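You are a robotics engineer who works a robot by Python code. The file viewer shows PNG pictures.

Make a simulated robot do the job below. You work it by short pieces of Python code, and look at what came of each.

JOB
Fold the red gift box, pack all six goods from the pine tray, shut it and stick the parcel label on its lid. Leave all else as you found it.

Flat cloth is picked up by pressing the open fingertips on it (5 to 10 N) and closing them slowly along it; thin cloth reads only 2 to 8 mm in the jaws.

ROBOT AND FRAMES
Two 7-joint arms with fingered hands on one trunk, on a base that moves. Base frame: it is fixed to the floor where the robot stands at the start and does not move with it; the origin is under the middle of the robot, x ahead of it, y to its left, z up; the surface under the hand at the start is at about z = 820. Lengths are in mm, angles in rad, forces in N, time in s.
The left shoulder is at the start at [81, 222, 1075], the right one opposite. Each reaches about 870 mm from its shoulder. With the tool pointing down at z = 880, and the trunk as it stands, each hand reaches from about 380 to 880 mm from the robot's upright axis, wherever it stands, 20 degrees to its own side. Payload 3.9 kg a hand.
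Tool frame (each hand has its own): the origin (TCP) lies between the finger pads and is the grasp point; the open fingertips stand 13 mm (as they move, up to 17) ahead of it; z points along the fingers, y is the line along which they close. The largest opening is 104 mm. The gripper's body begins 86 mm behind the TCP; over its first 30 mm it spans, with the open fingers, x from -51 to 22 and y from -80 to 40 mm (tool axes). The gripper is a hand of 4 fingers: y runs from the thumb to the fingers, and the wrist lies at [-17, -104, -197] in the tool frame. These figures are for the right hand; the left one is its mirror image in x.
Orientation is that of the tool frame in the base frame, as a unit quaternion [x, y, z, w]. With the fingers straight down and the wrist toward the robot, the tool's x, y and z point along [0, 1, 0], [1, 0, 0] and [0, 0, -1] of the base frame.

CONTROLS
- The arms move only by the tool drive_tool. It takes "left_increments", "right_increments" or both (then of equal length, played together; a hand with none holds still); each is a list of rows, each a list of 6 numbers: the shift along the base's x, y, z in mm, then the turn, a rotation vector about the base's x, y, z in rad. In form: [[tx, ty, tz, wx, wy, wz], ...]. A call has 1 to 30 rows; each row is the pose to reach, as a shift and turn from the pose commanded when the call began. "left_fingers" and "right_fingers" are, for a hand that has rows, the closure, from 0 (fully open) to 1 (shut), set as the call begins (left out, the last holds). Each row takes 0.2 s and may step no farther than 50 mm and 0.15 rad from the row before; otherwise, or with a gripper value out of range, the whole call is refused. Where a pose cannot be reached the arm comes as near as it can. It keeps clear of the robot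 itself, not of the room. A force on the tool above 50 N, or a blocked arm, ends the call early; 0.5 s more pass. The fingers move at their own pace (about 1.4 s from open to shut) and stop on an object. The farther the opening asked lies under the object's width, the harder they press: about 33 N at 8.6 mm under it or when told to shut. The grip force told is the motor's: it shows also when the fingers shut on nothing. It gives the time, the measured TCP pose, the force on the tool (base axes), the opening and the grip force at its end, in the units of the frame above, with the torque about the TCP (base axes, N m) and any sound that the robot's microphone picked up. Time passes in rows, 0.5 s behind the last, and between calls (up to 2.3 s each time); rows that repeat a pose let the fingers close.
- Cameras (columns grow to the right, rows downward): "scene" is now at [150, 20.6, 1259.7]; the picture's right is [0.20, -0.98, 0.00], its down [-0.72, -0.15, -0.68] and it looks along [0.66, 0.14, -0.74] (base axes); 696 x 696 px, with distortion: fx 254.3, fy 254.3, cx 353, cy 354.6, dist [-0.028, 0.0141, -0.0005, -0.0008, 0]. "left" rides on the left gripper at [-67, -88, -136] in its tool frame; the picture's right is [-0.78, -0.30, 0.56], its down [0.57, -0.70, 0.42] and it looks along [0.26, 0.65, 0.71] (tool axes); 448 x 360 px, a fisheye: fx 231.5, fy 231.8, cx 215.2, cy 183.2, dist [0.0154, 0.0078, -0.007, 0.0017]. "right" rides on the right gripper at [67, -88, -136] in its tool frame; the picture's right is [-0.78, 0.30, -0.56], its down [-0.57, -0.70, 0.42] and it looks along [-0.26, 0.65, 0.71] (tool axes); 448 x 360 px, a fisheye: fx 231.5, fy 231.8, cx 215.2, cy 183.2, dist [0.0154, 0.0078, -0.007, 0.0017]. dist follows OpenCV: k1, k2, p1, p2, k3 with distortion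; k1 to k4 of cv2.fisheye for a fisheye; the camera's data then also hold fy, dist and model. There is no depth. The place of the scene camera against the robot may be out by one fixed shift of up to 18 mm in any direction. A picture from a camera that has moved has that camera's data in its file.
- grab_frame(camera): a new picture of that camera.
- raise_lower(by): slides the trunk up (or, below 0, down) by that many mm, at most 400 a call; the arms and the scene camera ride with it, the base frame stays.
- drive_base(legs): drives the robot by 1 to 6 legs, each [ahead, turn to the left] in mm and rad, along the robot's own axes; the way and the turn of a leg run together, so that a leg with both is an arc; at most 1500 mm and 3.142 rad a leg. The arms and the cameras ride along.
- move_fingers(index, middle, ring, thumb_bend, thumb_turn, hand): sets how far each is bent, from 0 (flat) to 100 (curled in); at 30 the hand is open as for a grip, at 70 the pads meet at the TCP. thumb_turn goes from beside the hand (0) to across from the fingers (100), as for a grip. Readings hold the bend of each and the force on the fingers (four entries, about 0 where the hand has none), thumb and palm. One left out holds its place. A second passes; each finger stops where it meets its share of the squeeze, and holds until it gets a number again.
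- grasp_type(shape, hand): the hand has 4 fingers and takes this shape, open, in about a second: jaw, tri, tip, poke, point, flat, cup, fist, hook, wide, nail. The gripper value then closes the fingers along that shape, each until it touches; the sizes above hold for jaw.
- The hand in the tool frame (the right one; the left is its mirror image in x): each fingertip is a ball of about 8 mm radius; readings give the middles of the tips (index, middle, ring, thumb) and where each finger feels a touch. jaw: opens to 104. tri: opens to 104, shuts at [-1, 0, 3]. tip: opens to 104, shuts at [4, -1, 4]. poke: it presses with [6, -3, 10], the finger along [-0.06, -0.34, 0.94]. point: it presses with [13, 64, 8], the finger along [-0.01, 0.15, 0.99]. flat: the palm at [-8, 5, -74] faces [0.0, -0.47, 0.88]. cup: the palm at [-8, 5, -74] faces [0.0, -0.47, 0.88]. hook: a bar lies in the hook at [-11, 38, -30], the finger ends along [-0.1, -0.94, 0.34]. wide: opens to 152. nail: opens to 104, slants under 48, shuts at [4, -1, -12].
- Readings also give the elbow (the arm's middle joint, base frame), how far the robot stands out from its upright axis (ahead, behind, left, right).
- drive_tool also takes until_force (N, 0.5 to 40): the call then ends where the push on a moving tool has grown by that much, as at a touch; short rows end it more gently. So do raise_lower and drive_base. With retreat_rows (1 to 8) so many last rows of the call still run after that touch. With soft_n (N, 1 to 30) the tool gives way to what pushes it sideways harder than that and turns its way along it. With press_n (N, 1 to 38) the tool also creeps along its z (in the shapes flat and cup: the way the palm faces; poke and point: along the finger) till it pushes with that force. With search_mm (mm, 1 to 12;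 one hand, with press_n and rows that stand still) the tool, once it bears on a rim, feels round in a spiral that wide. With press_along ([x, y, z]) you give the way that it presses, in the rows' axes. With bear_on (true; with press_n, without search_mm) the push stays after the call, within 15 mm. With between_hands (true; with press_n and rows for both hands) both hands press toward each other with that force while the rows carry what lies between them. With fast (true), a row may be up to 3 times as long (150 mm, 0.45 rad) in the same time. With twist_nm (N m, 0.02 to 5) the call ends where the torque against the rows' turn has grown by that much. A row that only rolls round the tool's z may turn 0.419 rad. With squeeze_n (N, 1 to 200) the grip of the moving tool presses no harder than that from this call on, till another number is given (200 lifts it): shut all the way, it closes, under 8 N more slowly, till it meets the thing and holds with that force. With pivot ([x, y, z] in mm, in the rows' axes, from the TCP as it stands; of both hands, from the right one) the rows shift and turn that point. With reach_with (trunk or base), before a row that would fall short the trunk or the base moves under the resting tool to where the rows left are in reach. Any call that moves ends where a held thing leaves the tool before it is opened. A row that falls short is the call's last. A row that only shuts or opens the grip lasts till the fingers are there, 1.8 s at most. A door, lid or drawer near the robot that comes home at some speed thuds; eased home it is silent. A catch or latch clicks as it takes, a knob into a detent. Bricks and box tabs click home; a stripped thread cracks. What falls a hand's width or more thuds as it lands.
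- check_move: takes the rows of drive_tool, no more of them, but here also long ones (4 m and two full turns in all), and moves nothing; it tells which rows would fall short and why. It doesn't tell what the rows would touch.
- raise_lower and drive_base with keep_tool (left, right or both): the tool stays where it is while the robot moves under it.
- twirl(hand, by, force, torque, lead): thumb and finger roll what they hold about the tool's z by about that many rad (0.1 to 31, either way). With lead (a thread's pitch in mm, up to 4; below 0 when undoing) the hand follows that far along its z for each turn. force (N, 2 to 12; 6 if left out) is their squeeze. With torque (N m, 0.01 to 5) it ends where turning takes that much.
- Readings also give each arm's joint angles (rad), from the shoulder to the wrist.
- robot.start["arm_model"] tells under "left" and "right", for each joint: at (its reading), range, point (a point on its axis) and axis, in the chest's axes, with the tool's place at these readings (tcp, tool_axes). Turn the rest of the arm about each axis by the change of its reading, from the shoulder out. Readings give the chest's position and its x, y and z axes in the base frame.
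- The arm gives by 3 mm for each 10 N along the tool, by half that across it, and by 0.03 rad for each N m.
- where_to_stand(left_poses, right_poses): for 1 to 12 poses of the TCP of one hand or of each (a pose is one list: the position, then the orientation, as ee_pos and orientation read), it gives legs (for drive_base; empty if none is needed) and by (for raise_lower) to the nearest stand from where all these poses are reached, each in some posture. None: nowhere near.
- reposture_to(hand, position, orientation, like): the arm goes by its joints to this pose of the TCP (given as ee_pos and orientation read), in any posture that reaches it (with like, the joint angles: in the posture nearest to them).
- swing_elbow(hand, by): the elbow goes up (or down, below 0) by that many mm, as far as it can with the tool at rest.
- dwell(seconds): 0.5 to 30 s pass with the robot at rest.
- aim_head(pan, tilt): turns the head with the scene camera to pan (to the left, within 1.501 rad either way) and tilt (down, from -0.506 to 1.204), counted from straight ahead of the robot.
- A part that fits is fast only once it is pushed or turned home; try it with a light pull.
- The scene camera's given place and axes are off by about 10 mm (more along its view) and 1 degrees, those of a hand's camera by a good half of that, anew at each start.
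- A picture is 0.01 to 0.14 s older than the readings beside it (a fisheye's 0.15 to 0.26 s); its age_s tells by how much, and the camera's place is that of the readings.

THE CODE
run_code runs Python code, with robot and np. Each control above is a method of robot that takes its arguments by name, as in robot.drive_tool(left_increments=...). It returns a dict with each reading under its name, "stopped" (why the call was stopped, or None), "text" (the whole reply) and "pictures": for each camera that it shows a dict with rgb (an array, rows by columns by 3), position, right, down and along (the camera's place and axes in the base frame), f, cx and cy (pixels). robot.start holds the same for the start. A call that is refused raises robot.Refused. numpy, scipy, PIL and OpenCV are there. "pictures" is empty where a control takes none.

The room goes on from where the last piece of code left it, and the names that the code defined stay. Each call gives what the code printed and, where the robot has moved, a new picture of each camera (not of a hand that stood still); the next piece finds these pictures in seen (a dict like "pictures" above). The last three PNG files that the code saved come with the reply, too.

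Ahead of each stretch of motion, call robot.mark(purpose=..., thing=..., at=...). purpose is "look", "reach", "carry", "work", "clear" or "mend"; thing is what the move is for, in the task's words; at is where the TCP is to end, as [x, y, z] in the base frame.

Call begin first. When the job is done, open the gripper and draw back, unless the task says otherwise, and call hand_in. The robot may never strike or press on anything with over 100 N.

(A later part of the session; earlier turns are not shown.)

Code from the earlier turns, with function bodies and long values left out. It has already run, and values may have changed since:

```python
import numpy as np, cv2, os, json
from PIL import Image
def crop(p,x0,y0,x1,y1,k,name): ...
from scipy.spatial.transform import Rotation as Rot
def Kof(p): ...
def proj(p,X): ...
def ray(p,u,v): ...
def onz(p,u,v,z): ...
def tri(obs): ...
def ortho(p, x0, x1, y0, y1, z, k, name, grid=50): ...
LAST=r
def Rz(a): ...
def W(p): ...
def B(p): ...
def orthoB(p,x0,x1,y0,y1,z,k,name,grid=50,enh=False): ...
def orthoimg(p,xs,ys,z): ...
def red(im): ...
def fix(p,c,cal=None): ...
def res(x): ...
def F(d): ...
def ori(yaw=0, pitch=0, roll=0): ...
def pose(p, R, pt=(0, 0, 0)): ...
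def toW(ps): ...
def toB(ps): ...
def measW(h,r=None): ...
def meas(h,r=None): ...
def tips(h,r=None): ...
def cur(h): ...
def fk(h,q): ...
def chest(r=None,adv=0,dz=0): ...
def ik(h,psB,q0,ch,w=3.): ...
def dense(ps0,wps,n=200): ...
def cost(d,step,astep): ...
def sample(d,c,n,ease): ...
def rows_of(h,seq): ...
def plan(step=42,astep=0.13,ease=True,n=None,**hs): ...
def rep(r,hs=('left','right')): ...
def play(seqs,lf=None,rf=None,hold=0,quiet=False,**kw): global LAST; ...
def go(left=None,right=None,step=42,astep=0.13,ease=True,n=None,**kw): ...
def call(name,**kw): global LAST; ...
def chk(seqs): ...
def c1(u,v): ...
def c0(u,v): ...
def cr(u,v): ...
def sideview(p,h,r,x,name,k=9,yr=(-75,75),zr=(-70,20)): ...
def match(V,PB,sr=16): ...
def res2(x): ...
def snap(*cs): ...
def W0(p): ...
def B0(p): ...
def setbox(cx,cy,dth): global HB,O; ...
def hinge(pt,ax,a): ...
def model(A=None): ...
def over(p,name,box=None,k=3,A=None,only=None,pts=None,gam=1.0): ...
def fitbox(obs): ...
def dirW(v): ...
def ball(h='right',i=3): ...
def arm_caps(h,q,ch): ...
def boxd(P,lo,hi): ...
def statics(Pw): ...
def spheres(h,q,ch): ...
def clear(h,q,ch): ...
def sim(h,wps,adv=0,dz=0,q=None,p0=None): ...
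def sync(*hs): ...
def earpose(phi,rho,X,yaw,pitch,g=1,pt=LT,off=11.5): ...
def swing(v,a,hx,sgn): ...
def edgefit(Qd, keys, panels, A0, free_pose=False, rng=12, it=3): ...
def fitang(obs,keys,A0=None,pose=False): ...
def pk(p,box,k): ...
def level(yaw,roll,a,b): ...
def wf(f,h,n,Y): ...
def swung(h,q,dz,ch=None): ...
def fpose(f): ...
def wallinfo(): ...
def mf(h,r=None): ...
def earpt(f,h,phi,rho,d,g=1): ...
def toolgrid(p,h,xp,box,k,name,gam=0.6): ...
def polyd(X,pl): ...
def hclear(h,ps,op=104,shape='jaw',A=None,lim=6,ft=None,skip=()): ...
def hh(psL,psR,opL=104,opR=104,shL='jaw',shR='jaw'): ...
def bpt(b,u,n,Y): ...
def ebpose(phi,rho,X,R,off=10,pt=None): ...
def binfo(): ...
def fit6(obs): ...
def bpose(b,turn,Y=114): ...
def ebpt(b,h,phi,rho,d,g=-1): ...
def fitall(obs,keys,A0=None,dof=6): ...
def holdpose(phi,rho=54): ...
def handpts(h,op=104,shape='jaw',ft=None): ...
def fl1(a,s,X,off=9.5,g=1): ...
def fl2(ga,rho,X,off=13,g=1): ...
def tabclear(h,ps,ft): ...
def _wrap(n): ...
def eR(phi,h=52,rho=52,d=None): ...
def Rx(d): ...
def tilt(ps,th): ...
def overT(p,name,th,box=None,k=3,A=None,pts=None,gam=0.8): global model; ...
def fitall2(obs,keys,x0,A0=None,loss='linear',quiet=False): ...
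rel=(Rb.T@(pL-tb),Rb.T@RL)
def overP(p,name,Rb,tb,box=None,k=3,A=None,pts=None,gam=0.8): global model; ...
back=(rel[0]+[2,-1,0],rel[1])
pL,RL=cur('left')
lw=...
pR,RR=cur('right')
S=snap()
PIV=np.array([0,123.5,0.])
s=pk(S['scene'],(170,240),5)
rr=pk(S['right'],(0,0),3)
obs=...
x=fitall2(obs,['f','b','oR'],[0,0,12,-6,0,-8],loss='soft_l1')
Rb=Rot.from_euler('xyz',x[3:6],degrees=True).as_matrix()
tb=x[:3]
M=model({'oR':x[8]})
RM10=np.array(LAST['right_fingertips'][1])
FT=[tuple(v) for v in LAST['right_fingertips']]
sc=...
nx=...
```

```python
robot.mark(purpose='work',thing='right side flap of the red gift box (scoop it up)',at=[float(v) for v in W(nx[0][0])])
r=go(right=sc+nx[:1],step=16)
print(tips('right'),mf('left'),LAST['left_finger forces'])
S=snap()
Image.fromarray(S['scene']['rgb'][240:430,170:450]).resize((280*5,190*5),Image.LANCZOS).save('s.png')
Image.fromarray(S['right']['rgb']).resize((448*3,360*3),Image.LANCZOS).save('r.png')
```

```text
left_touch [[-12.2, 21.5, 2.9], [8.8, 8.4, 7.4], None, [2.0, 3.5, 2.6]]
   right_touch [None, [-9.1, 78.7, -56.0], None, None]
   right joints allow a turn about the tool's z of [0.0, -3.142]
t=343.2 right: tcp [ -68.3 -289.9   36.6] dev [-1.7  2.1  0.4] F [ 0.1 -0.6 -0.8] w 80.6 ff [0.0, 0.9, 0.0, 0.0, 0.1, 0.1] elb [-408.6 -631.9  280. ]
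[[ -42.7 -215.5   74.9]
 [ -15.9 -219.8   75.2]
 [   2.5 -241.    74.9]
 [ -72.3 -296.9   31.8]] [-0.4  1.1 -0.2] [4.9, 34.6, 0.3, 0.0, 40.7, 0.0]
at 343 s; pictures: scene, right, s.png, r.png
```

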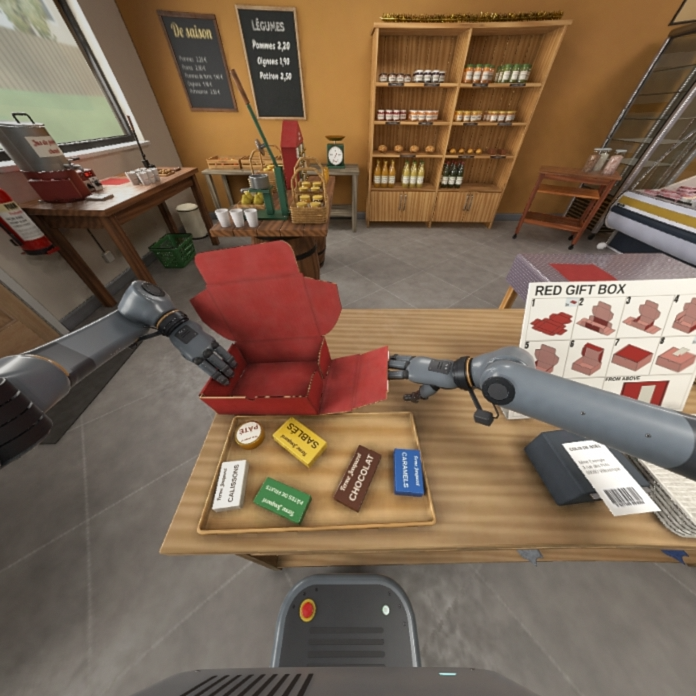

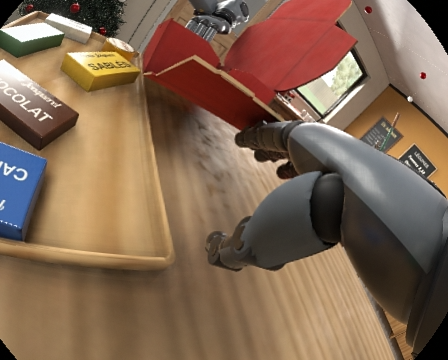

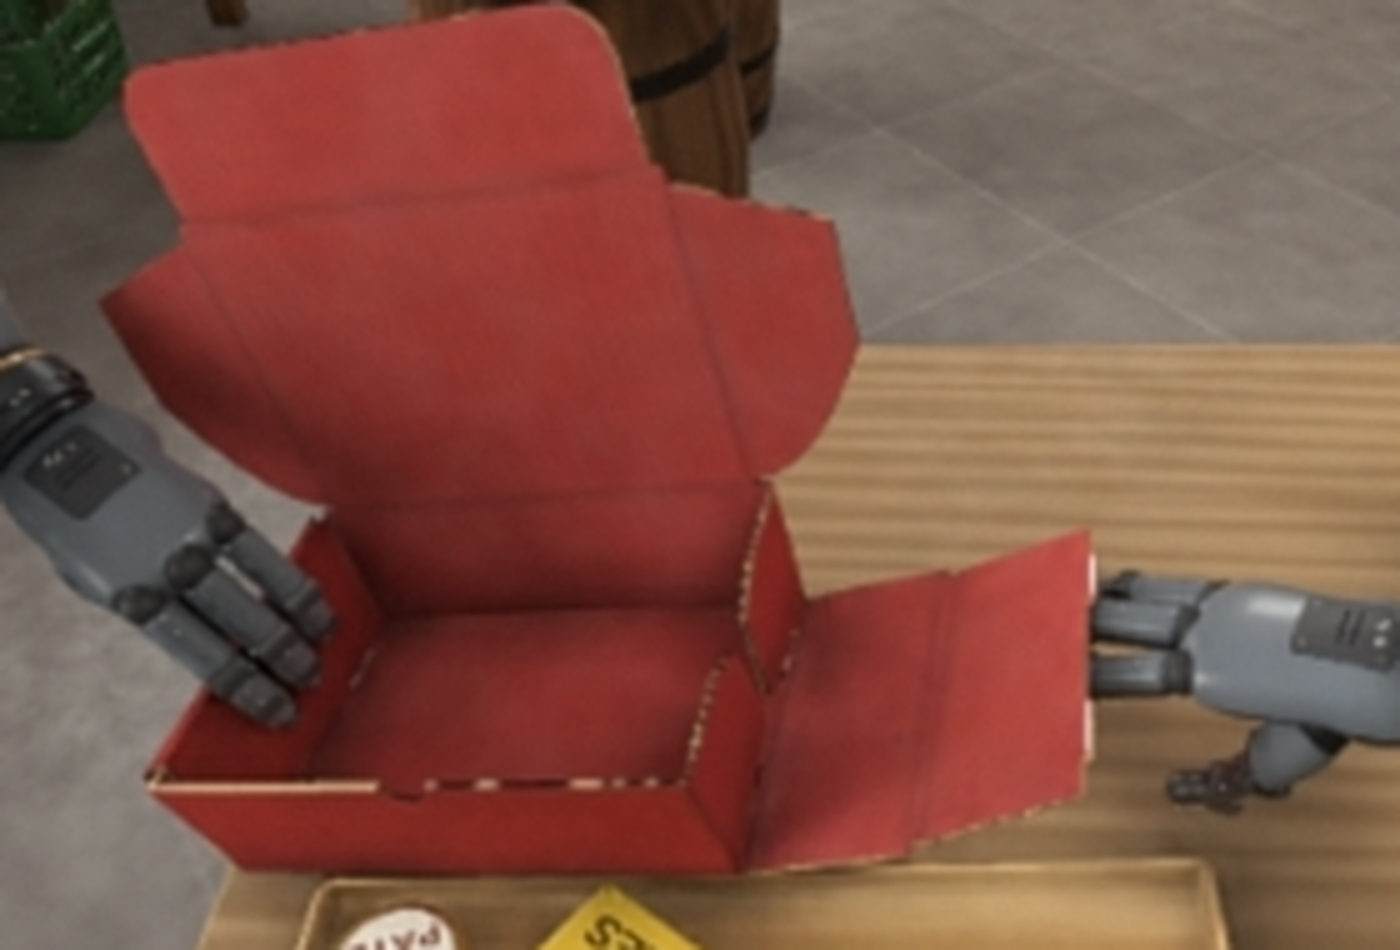

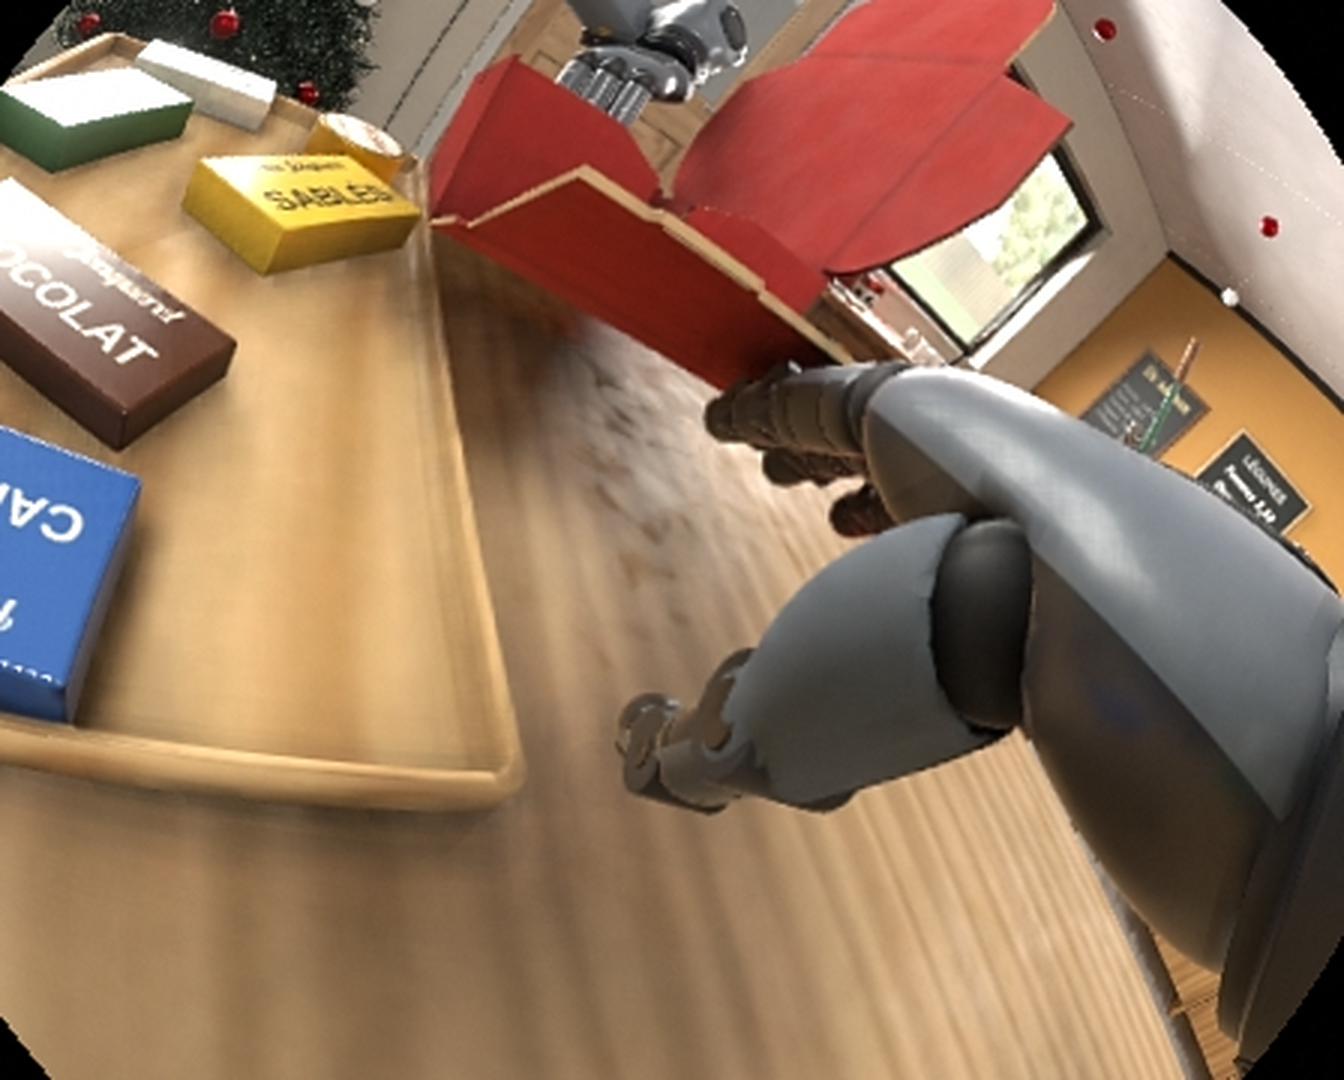

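```python
PIV=np.array([0,124.5,0.])
flat=(rel[0]+[4,0,0],Rz(np.radians(6))@rel[1])
robot.mark(purpose='work',thing='right side flap of the red gift box (raise it)',at=[float(v) for v in W(nx[1][0])])
a=tilt((flat[0],Rz(np.radians(9))@rel[1]),15)
r=go(left=[a,tilt(flat,8),tilt(flat,1)],right=[pose([0,-212,86],ori(61,21,0),RM10),pose([4,-200,101],ori(63,25,0),RM10)],astep=0.06)
print(tips('right'),mf('left'),LAST['left_finger forces'],tips('left'))
S=snap()
over(S['scene'],'s.png',box=(170,240,450,430),k=5,A={'oR':45,'sR':10,'iR':10},gam=0.8)
over(S['right'],'r.png',k=3,A={'oR':45,'sR':10,'iR':10},gam=0.8)
```

```text
left_touch [[-11.5, 17.9, 4.8], [9.1, 8.6, 9.8], None, [2.3, 0.0, 2.3]]
   right_touch [[21.2, 96.8, -13.3], None, None, None]
   left joints allow a turn about the tool's z of [4.363, -1.571]
   right joints allow a turn about the tool's z of [0.0, -2.967]
t=345.5 left: tcp [  5.  125.   45.5] dev [0.2 0.7 1.5] F [-1.7  0.9  3.1] w 4.0 ff [1.4, 37.8, 0.0, 0.1, 39.5, 0.0] elb [-258.1  260.6  288.8]
t=345.5 right: tcp [ -42.2 -263.3   53.4] dev [ 0.5  3.  -1.7] F [-0.4 -1.3 -1.1] w 83.4 ff [1.5, 0.0, 0.1, 0.0, 0.0, 0.0] elb [-395.4 -620.3  259.4]
[[ -24.2 -190.4  104.7]
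 [   3.4 -195.5   98. ]
 [  22.9 -214.8  101.2]
 [ -45.4 -269.5   48.2]] [-1.7  0.9  3.1] [1.4, 37.8, 0.0, 0.1, 39.5, 0.0] [[-15.1 109.8  42.1]
 [  7.6 108.   38.8]
 [ 25.5 101.3  46.1]
 [  7.2 128.8  43.8]]
at 345 s; pictures: scene, right, left, s.png, r.png
```

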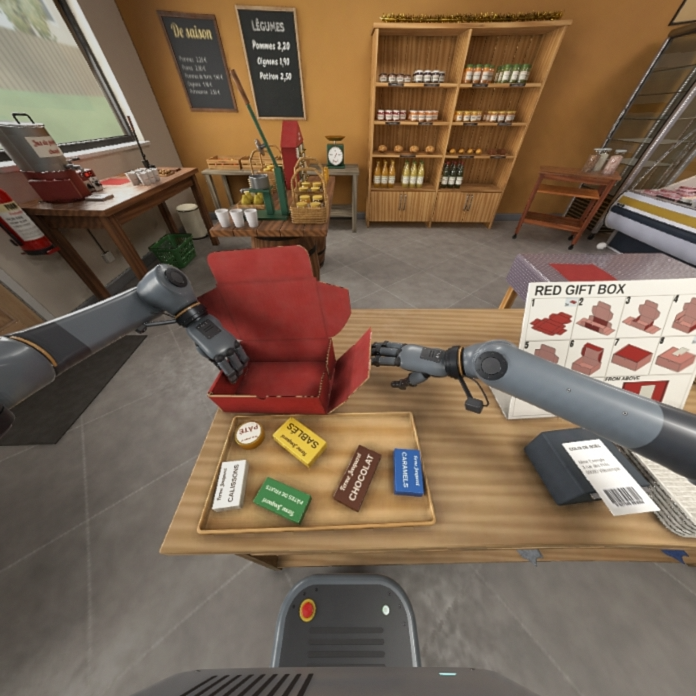

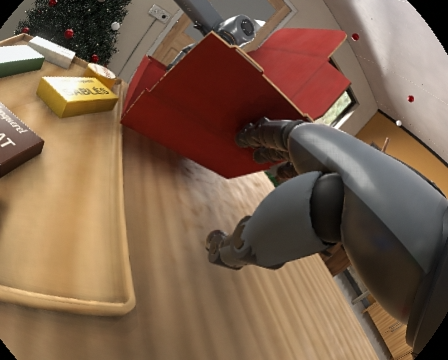

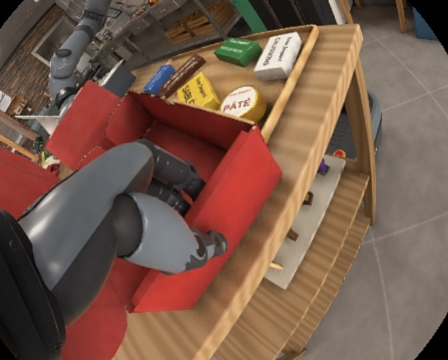

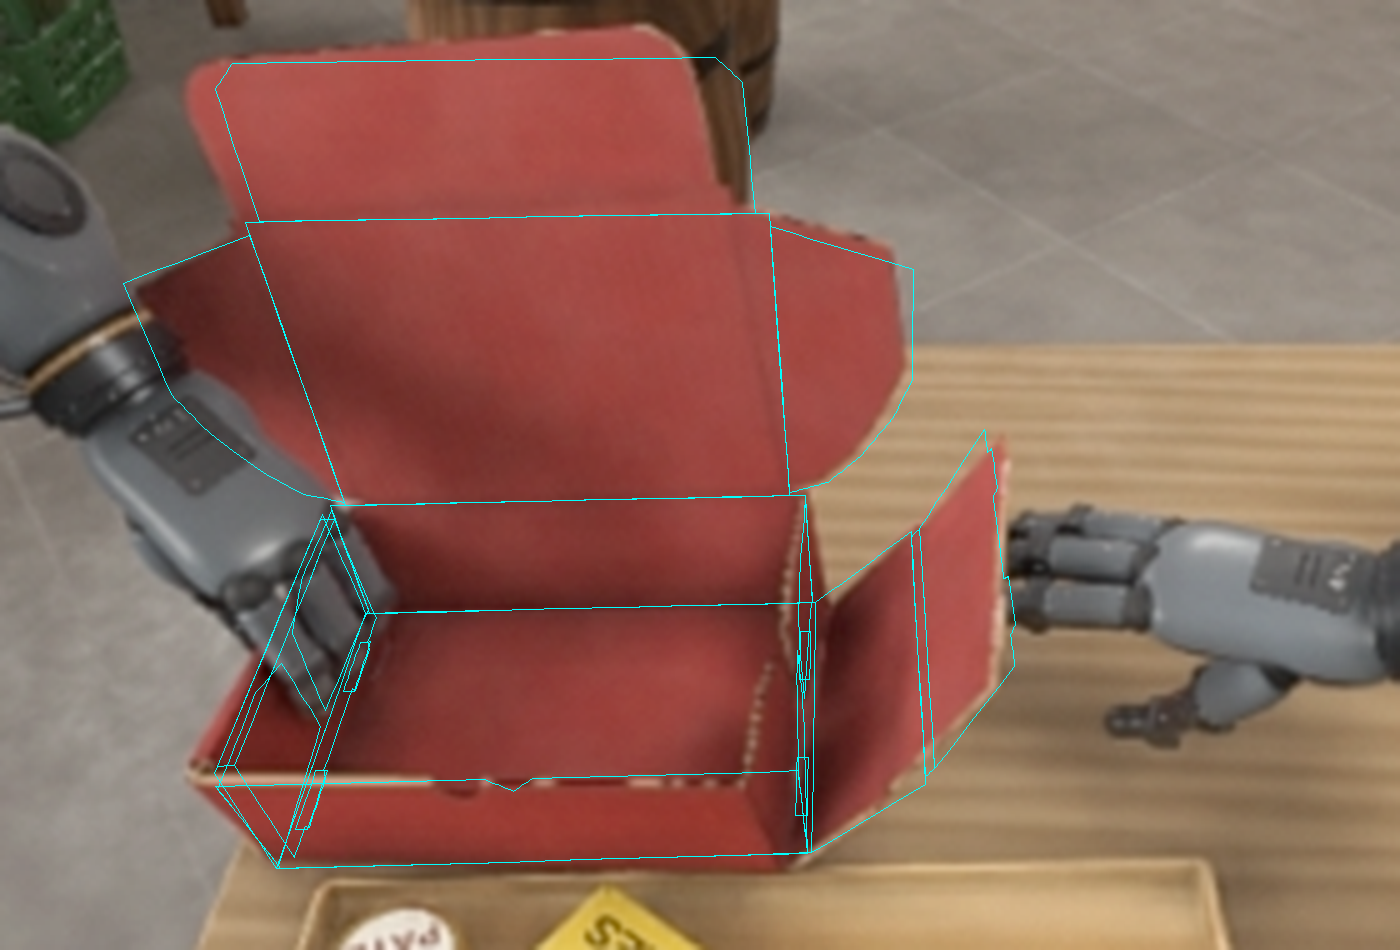

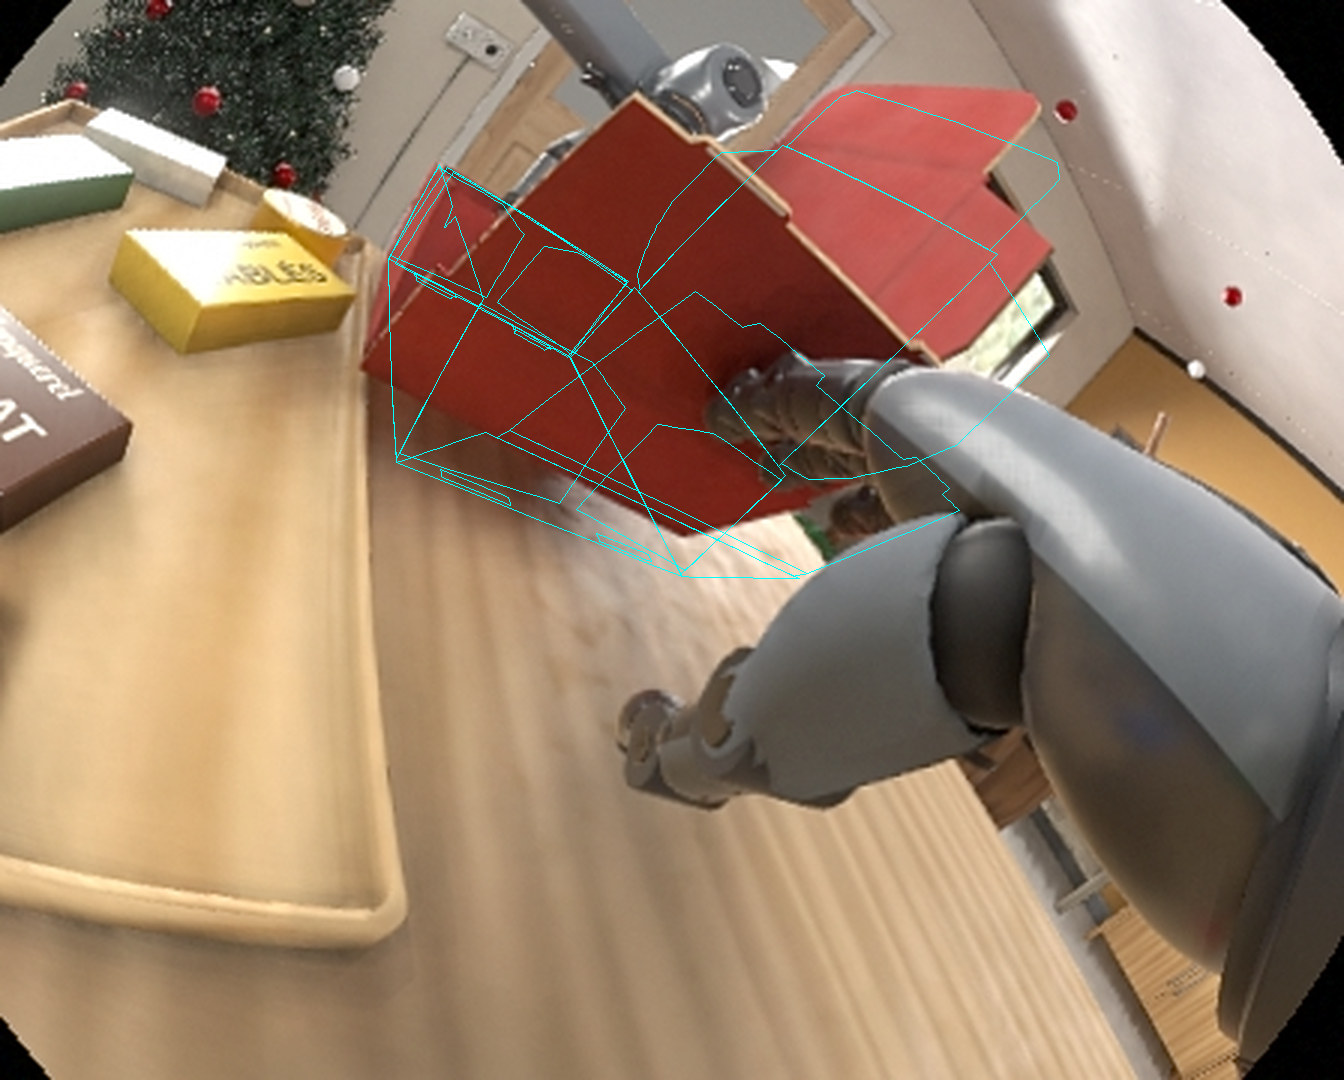

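```python
s=pk(S['scene'],(170,240),5); rr=pk(S['right'],(0,0),3)
obs=[s(272,866)+([-81,124,0],),s(790,870)+([-81,-123,0],),s(744,784)+('f',1),s(193,772)+('f',5),s(1003,436)+('iR',2),s(992,690)+('iR',11),s(806,490)+('b',1),s(891,246)+('dR',5),s(918,790)+('oR',3),s(831,606)+([81,-123,0],),s(912,530)+('oR',2),
 rr(637,96)+('iR',11),rr(359,367)+([-81,-123,0],),rr(684,537)+([81,-123,0],),rr(1052,248)+('dR',5),rr(470,253)+('oR',3),rr(443,165)+('f',1)]
x=fitall2(obs,['f','b','oR','iR'],[-10,0,12,-6,0,-8],A0={'oR':45,'sR':6,'iR':10},loss='soft_l1')
Rb=Rot.from_euler('xyz',x[3:6],degrees=True).as_matrix(); tb=x[:3]
print(tb+model()['base']@Rb.T)
print('left tips in box',(tips('left')-tb)@Rb); print('right tips in box',(tips('right')-tb)@Rb)
print(LAST['left_torque'],LAST['right_torque'],mf('right'))
```

```text
pose [-11.7  -2.   13.1  -6.7   0.7  -7.3] {'f': 80.3, 'b': 85.8, 'oR': 49.7, 'iR': -10.1} 
res [[-1.5, -0.1], [-1.1, 1.1], [-0.6, 2.5], [-3.2, 3.7], [3.0, -0.5], [2.9, 0.1], [0.1, 0.5], [-0.4, 0.2], [-8.4, 1.0], [0.4, 0.3], [-0.1, -1.1], [2.8, -1.8], [1.9, 0.3], [0.1, 1.5], [0.4, -0.0], [-3.3, 0.0], [1.5, 4.2]] 2 21
[[-106.5 -112.7   30.4]
 [  52.2 -133.2   28.5]
 [  83.1  109.2   -0.3]
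 [ -75.6  129.6    1.6]]
left tips in box [[-17.9 106.4  41.6]
 [  4.9 107.8  38.7]
 [ 23.3 102.6  45.6]
 [  1.7 127.6  46. ]]
right tips in box [[  10.6 -197.9   69.1]
 [  38.7 -198.7   62.6]
 [  60.5 -215.7   64. ]
 [   0.4 -271.9    3.4]]
[-0.4, 0.05, 0.06] [-0.07, 0.02, 0.01] [-0.4 -1.3 -1.1]
at 345 s; pictures: none, as the robot has not moved
```

```python
robot.mark(purpose='work',thing='right side flap of the red gift box (raise it upright)',at=[float(v) for v in W(pose(fl1(88,128,0,11,-1),ori(76,35,0),RM10)[0])])
L1=tilt((flat[0]+[3,0,0],Rz(np.radians(9))@rel[1]),-3)
rw=[pose(fl1(66,130,4,11,-1),ori(67,29,0),RM10),pose(fl1(78,130,2,11,-1),ori(72,32,0),RM10),pose(fl1(88,130,0,12,-1),ori(77,35,0),RM10)]
r=go(left=[L1],right=rw,step=14)
print(tips('right'),mf('left'),LAST['left_finger forces'],tips('left'),LAST['left_torque'])
S=snap()
A={'oR':80,'sR':8,'iR':8}
over(S['scene'],'s.png',box=(170,240,450,430),k=5,A=A,gam=0.8)
over(S['right'],'r.png',k=3,A=A,gam=0.8)
over(S['left'],'l.png',k=3,A=A,gam=0.8)
```

```text
left_touch [[-11.6, 16.1, 2.6], [8.9, 7.6, 8.5], None, [1.8, 0.2, 1.9]]
   right_touch [None, [-7.4, 94.0, 2.0], None, None]
   left joints allow a turn about the tool's z of [4.363, -1.571]
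   right joints allow a turn about the tool's z of [0.349, -2.618]
t=347.2 left: tcp [  7.9 122.3  47.9] dev [0.1 1.  4. ] F [-2.   1.4  6.4] w 3.7 ff [2.0, 33.0, 0.0, 0.0, 36.3, 0.0] elb [-258.7  263.6  296.7]
t=347.2 right: tcp [ -26.5 -203.7   73.3] dev [0.6 2.5 0.9] F [-0.5 -0.5  1.2] w 79.2 ff [0.1, 1.0, 0.0, 0.0, 0.0, 0.0] elb [-356.5 -571.8  210.4]
[[ -27.3 -139.9  131.1]
 [  -1.5 -139.6  124.8]
 [  23.1 -150.6  133.2]
 [ -27.9 -209.4   67. ]] [-2.   1.4  6.4] [2.0, 33.0, 0.0, 0.0, 36.3, 0.0] [[-11.2 108.4  44. ]
 [ 11.9 106.7  40.5]
 [ 29.5  99.6  46.6]
 [ 11.2 126.3  44.8]] [-0.34, 0.05, -0.02]
at 347 s; pictures: scene, right, left, s.png, r.png, l.png
```

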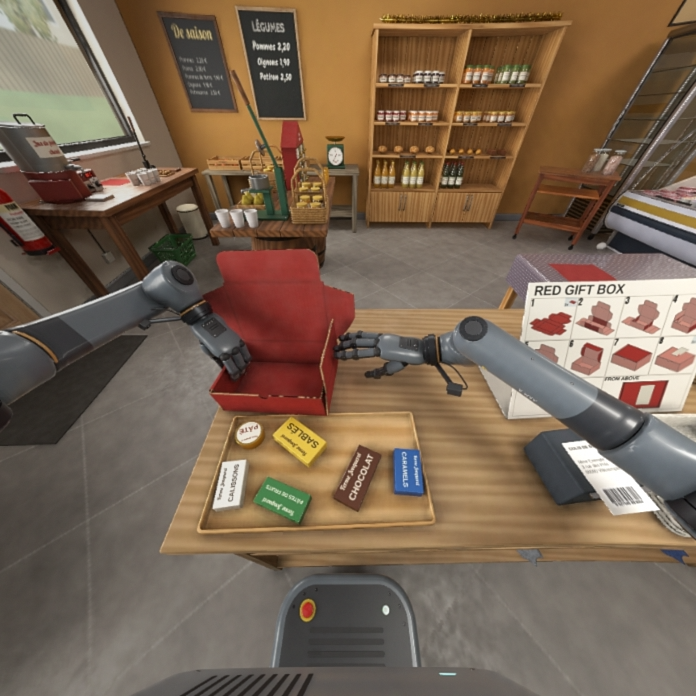

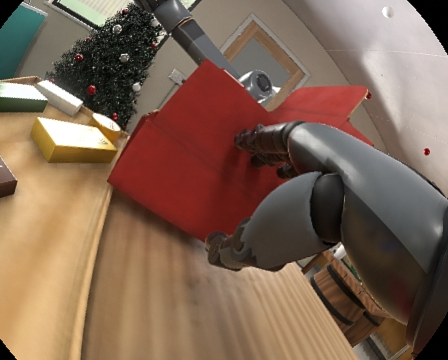

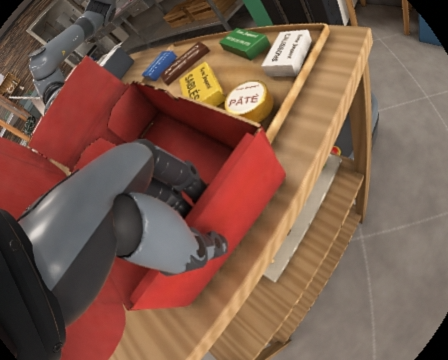

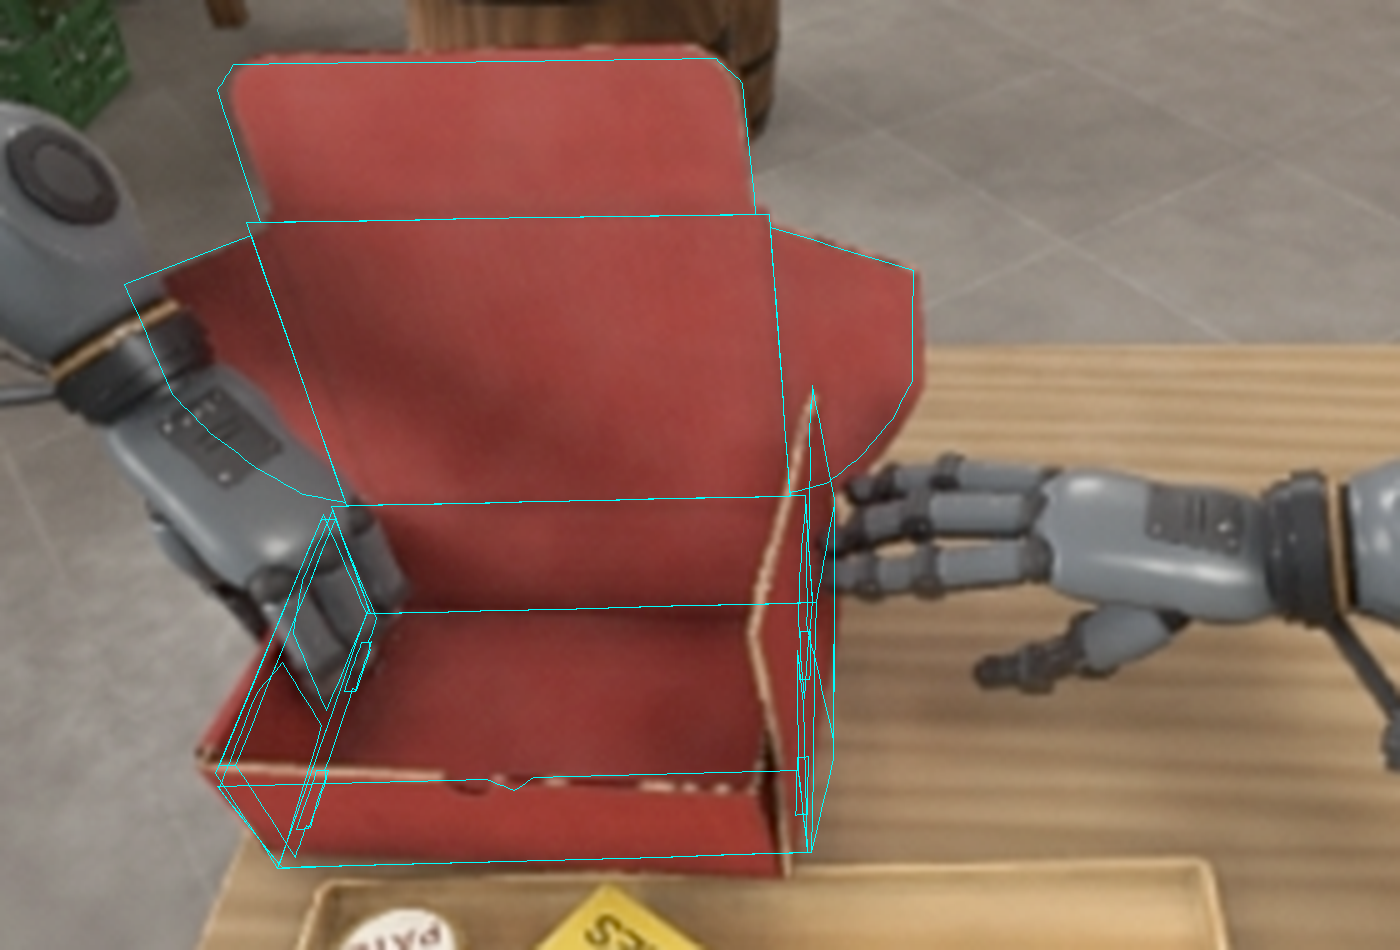

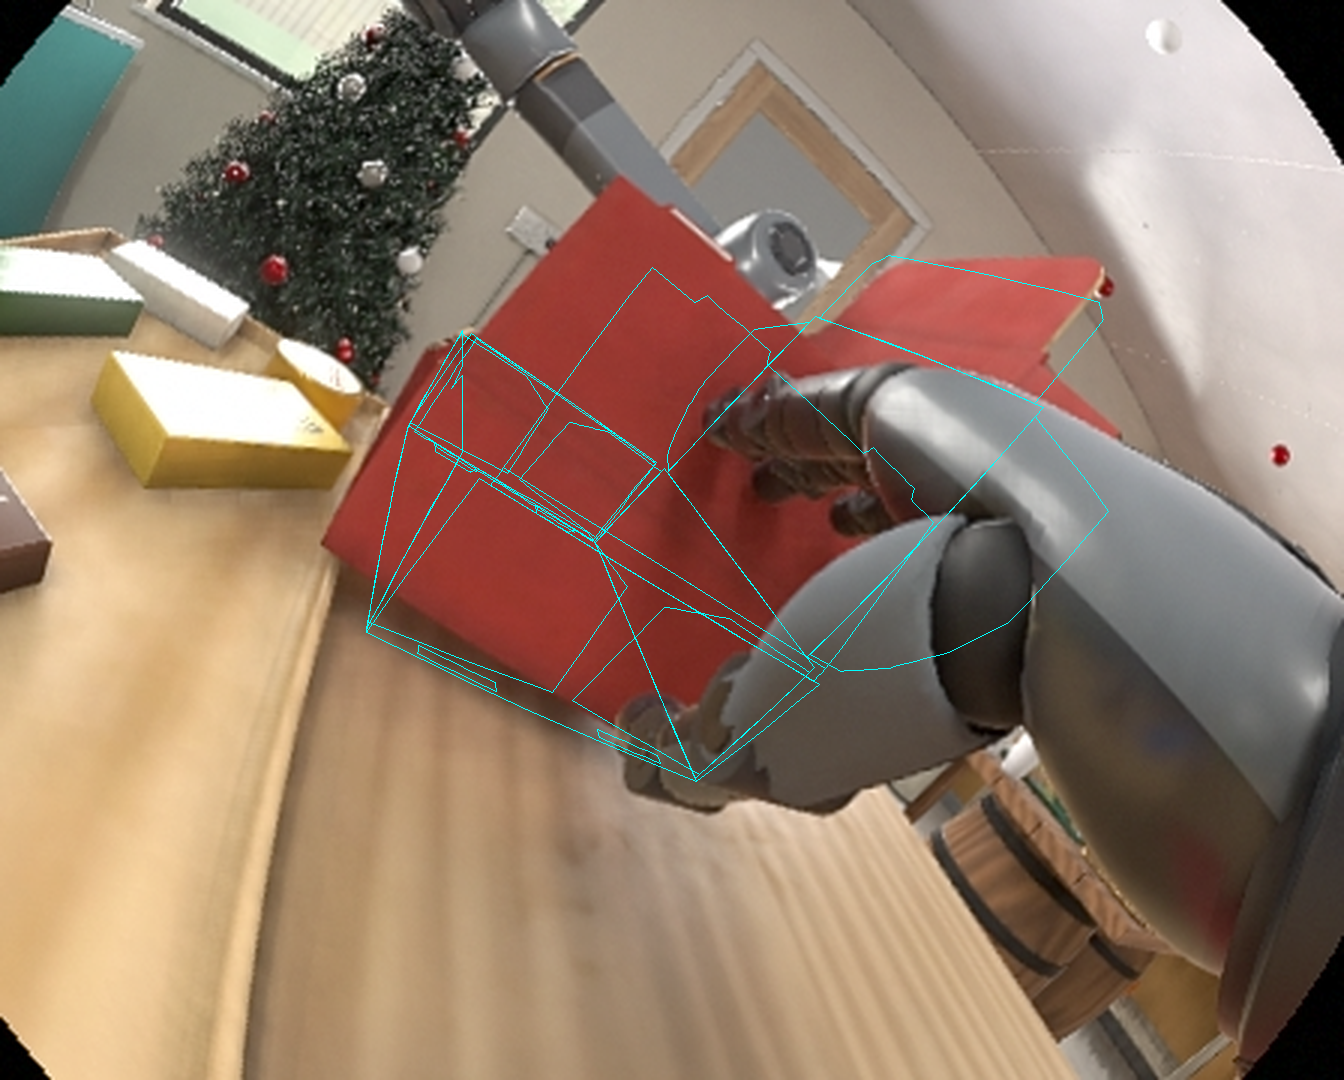

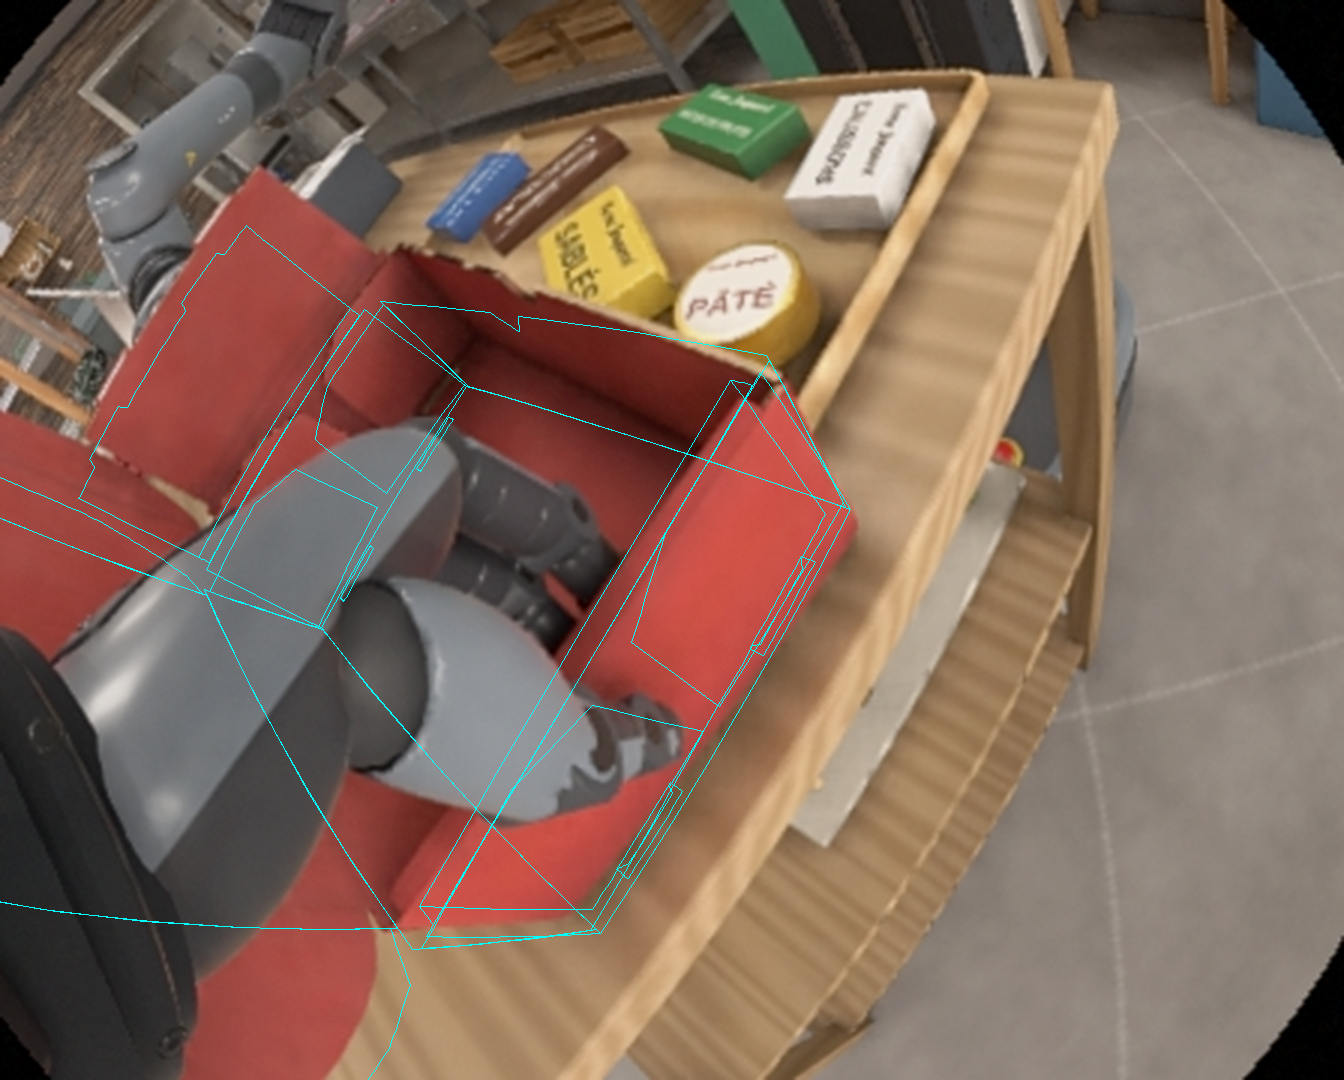

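```python
s=pk(S['scene'],(170,240),5); rr=pk(S['right'],(0,0),3); l=pk(S['left'],(0,0),3)
obs=[s(279,860)+([-81,124,0],),s(788,877)+([-81,-123,0],),s(752,793)+('f',1),s(203,765)+('f',5),s(810,395)+('iR',2),s(752,637)+('iR',11),s(915,266)+('dR',5),s(840,606)+([81,-123,0],),
 rr(619,175)+('iR',11),rr(322,543)+([-81,-123,0],),rr(428,350)+('f',1),
 l(857,523)+([-81,124,0],),l(568,914)+([81,124,0],),l(402,247)+('f',1),l(781,380)+('f',5),l(260,167)+('iR',11)]
x=fitall2(obs,['f','b','oR','iR'],[-10,0,12,-3,0,-8],A0={'oR':80,'sR':6,'iR':10},loss='soft_l1')
Rb=Rot.from_euler('xyz',x[3:6],degrees=True).as_matrix(); tb=x[:3]
print(tb+model()['base']@Rb.T)
print('left tips in box',(tips('left')-tb)@Rb); print('right tips in box',(tips('right')-tb)@Rb)
A={'f':x[6],'b':x[7],'oR':x[8],'sR':6,'iR':x[9]}
overP(S['scene'],'s.png',Rb,tb,box=(170,240,450,430),k=5,A=A)
overP(S['right'],'r.png',Rb,tb,k=3,A=A)
```

```text
pose [-11.3  -5.3   9.3  -4.2   1.3  -7.6] {'f': 85.0, 'b': 84.9, 'oR': 75.5, 'iR': 21.2} 
res [[-1.8, -0.0], [1.1, 1.5], [2.1, -0.1], [-1.2, 1.1], [0.5, -0.4], [-0.2, 0.4], [1.3, 0.2], [0.4, 2.9], [-0.6, 0.7], [0.2, 0.9], [1.8, -0.1], [0.2, 0.9], [0.0, 0.2], [-3.6, -2.4], [0.6, -0.0], [-1.0, -1.7]] 2 10
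[[-106.5 -116.2   22.1]
 [  52.  -137.4   18.6]
 [  84.   105.8    0.5]
 [ -74.5  127.     4. ]]
left tips in box [[-15.6 109.9  42.6]
 [  7.5 111.5  39.7]
 [ 25.8 106.4  45.8]
 [  4.1 130.5  45.3]]
right tips in box [[  -0.8 -144.1  111.5]
 [  24.9 -140.   106. ]
 [  50.6 -148.3  114.4]
 [   9.2 -208.2   42.6]]
at 347 s; pictures: s.png, r.png
```

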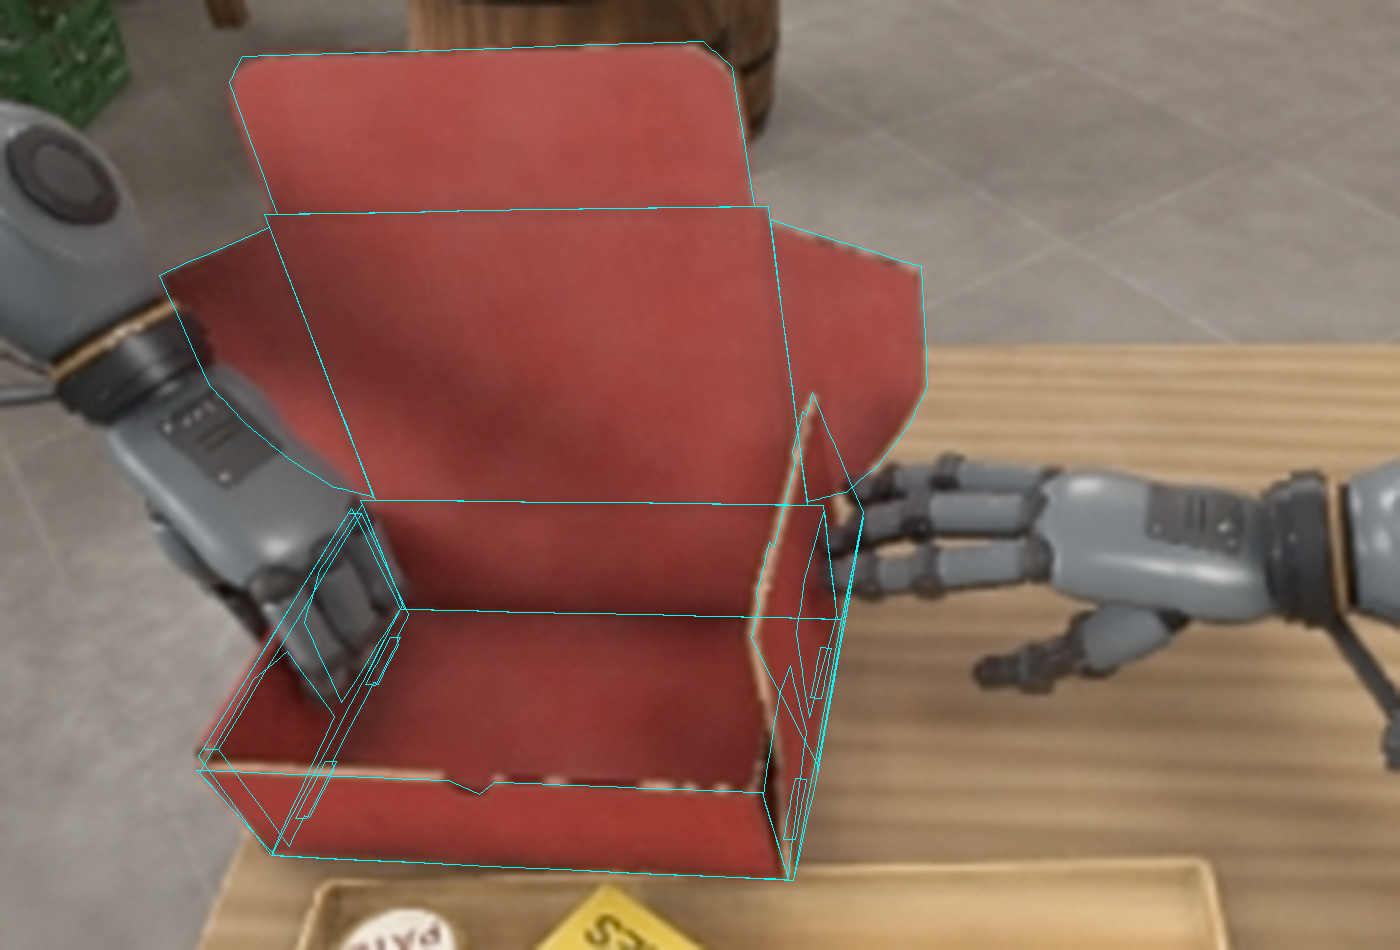

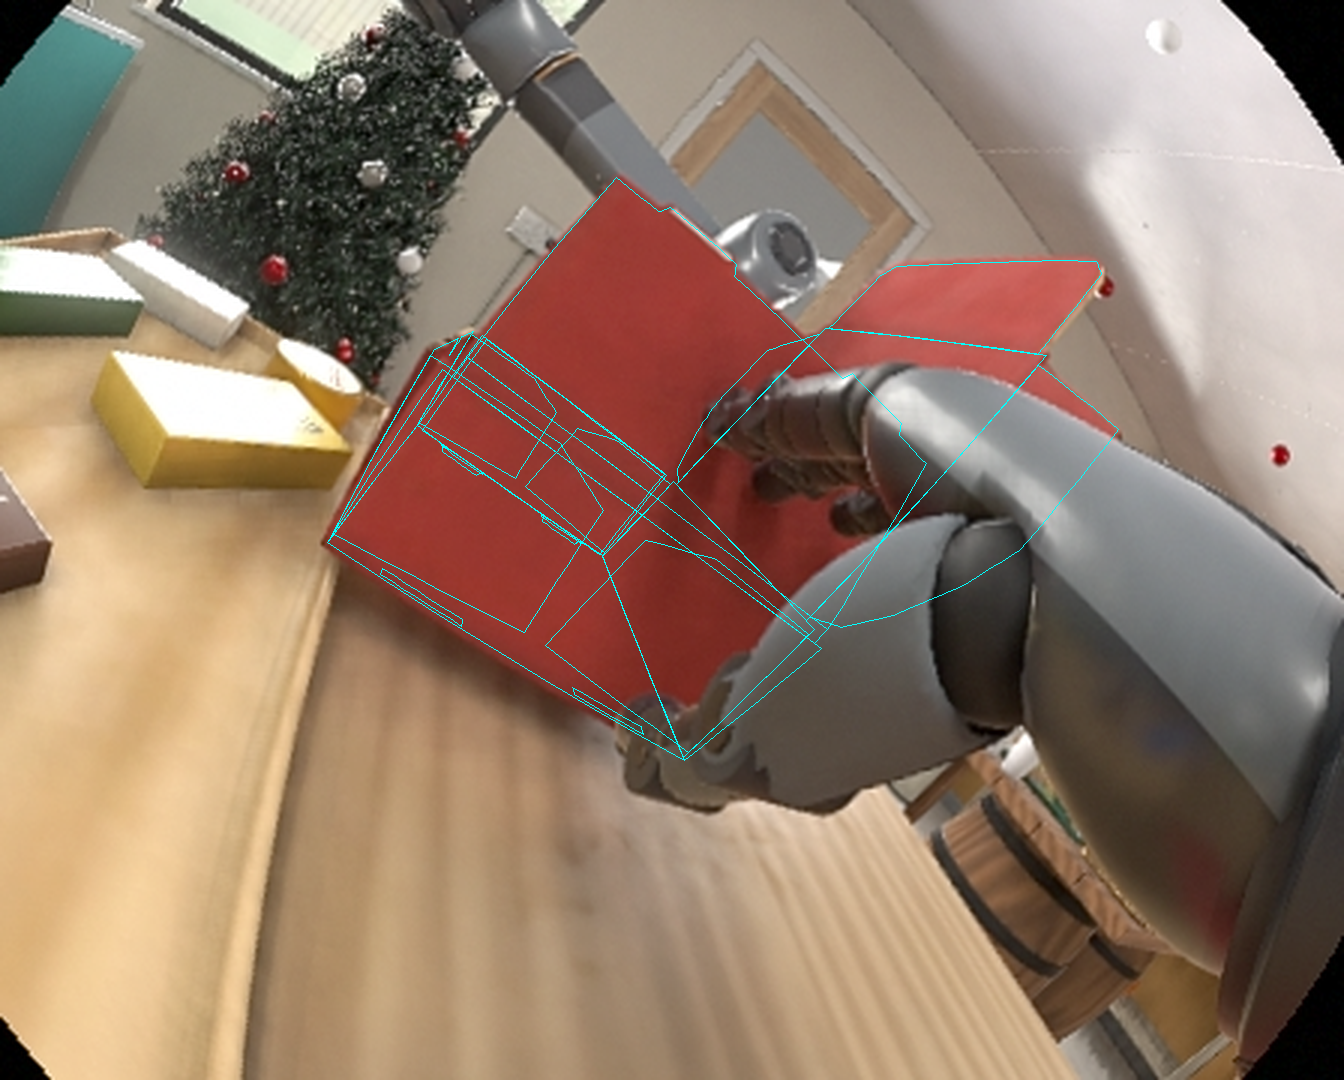

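```python
pL,RL=cur('left'); pR,RR=cur('right')
robot.mark(purpose='mend',thing='red gift box (move its corner off the tray rim)',at=[float(v) for v in W(pL+[8,0,3])])
c=np.array([11.5,116.5,43]); Rr=Rz(np.radians(13))
L2=(c+Rr@(pL-c)+[6,0,2.5],Rr@RL)
r=go(left=[L2],right=[(pR+[24,2,0],RR)],n=5)
print(tips('right'),mf('left'),LAST['left_finger forces'],tips('left'),LAST['left_torque'])
S=snap()
A={'oR':78,'sR':6,'iR':20}
over(S['scene'],'s.png',box=(170,240,450,430),k=5,A=A,gam=0.8)
over(S['right'],'r.png',k=3,A=A,gam=0.8)
over(S['left'],'l.png',k=3,A=A,gam=0.8)
```

```text
left_touch [[-9.5, 13.1, 2.4], [10.4, 8.3, 7.2], [28.0, 3.1, 0.3], [3.0, 1.1, 2.9]]
   right_touch [None, [-7.1, 98.9, -2.0], None, None]
   left joints allow a turn about the tool's z of [4.712, -1.222]
   right joints allow a turn about the tool's z of [0.349, -2.443]
t=348.9 left: tcp [ 13.5 119.6  47.9] dev [ 0.6 -0.8  1.5] F [-0.2 -0.3  0.2] w 3.0 ff [0.7, 30.9, 0.8, 0.1, 32.6, 0.0] elb [-266.1  275.6  293.7]
t=348.9 right: tcp [  -3.9 -201.9   74. ] dev [-0.7  2.3  1.6] F [-1.1  0.1  0.5] w 76.0 ff [0.1, 0.8, 0.0, 0.0, 0.1, 0.0] elb [-343.2 -558.1  203.8]
[[  -4.6 -138.1  131.8]
 [  22.7 -135.2  131.3]
 [  45.9 -148.7  133.8]
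 [  -5.5 -206.    71.2]] [-0.2 -0.3  0.2] [0.7, 30.9, 0.8, 0.1, 32.6, 0.0] [[ -1.4 103.6  44.7]
 [ 20.7 104.6  39.9]
 [ 38.8 102.6  46.8]
 [ 17.6 123.9  44.9]] [-0.16, 0.03, -0.1]
at 349 s; pictures: scene, right, left, s.png, r.png, l.png
```

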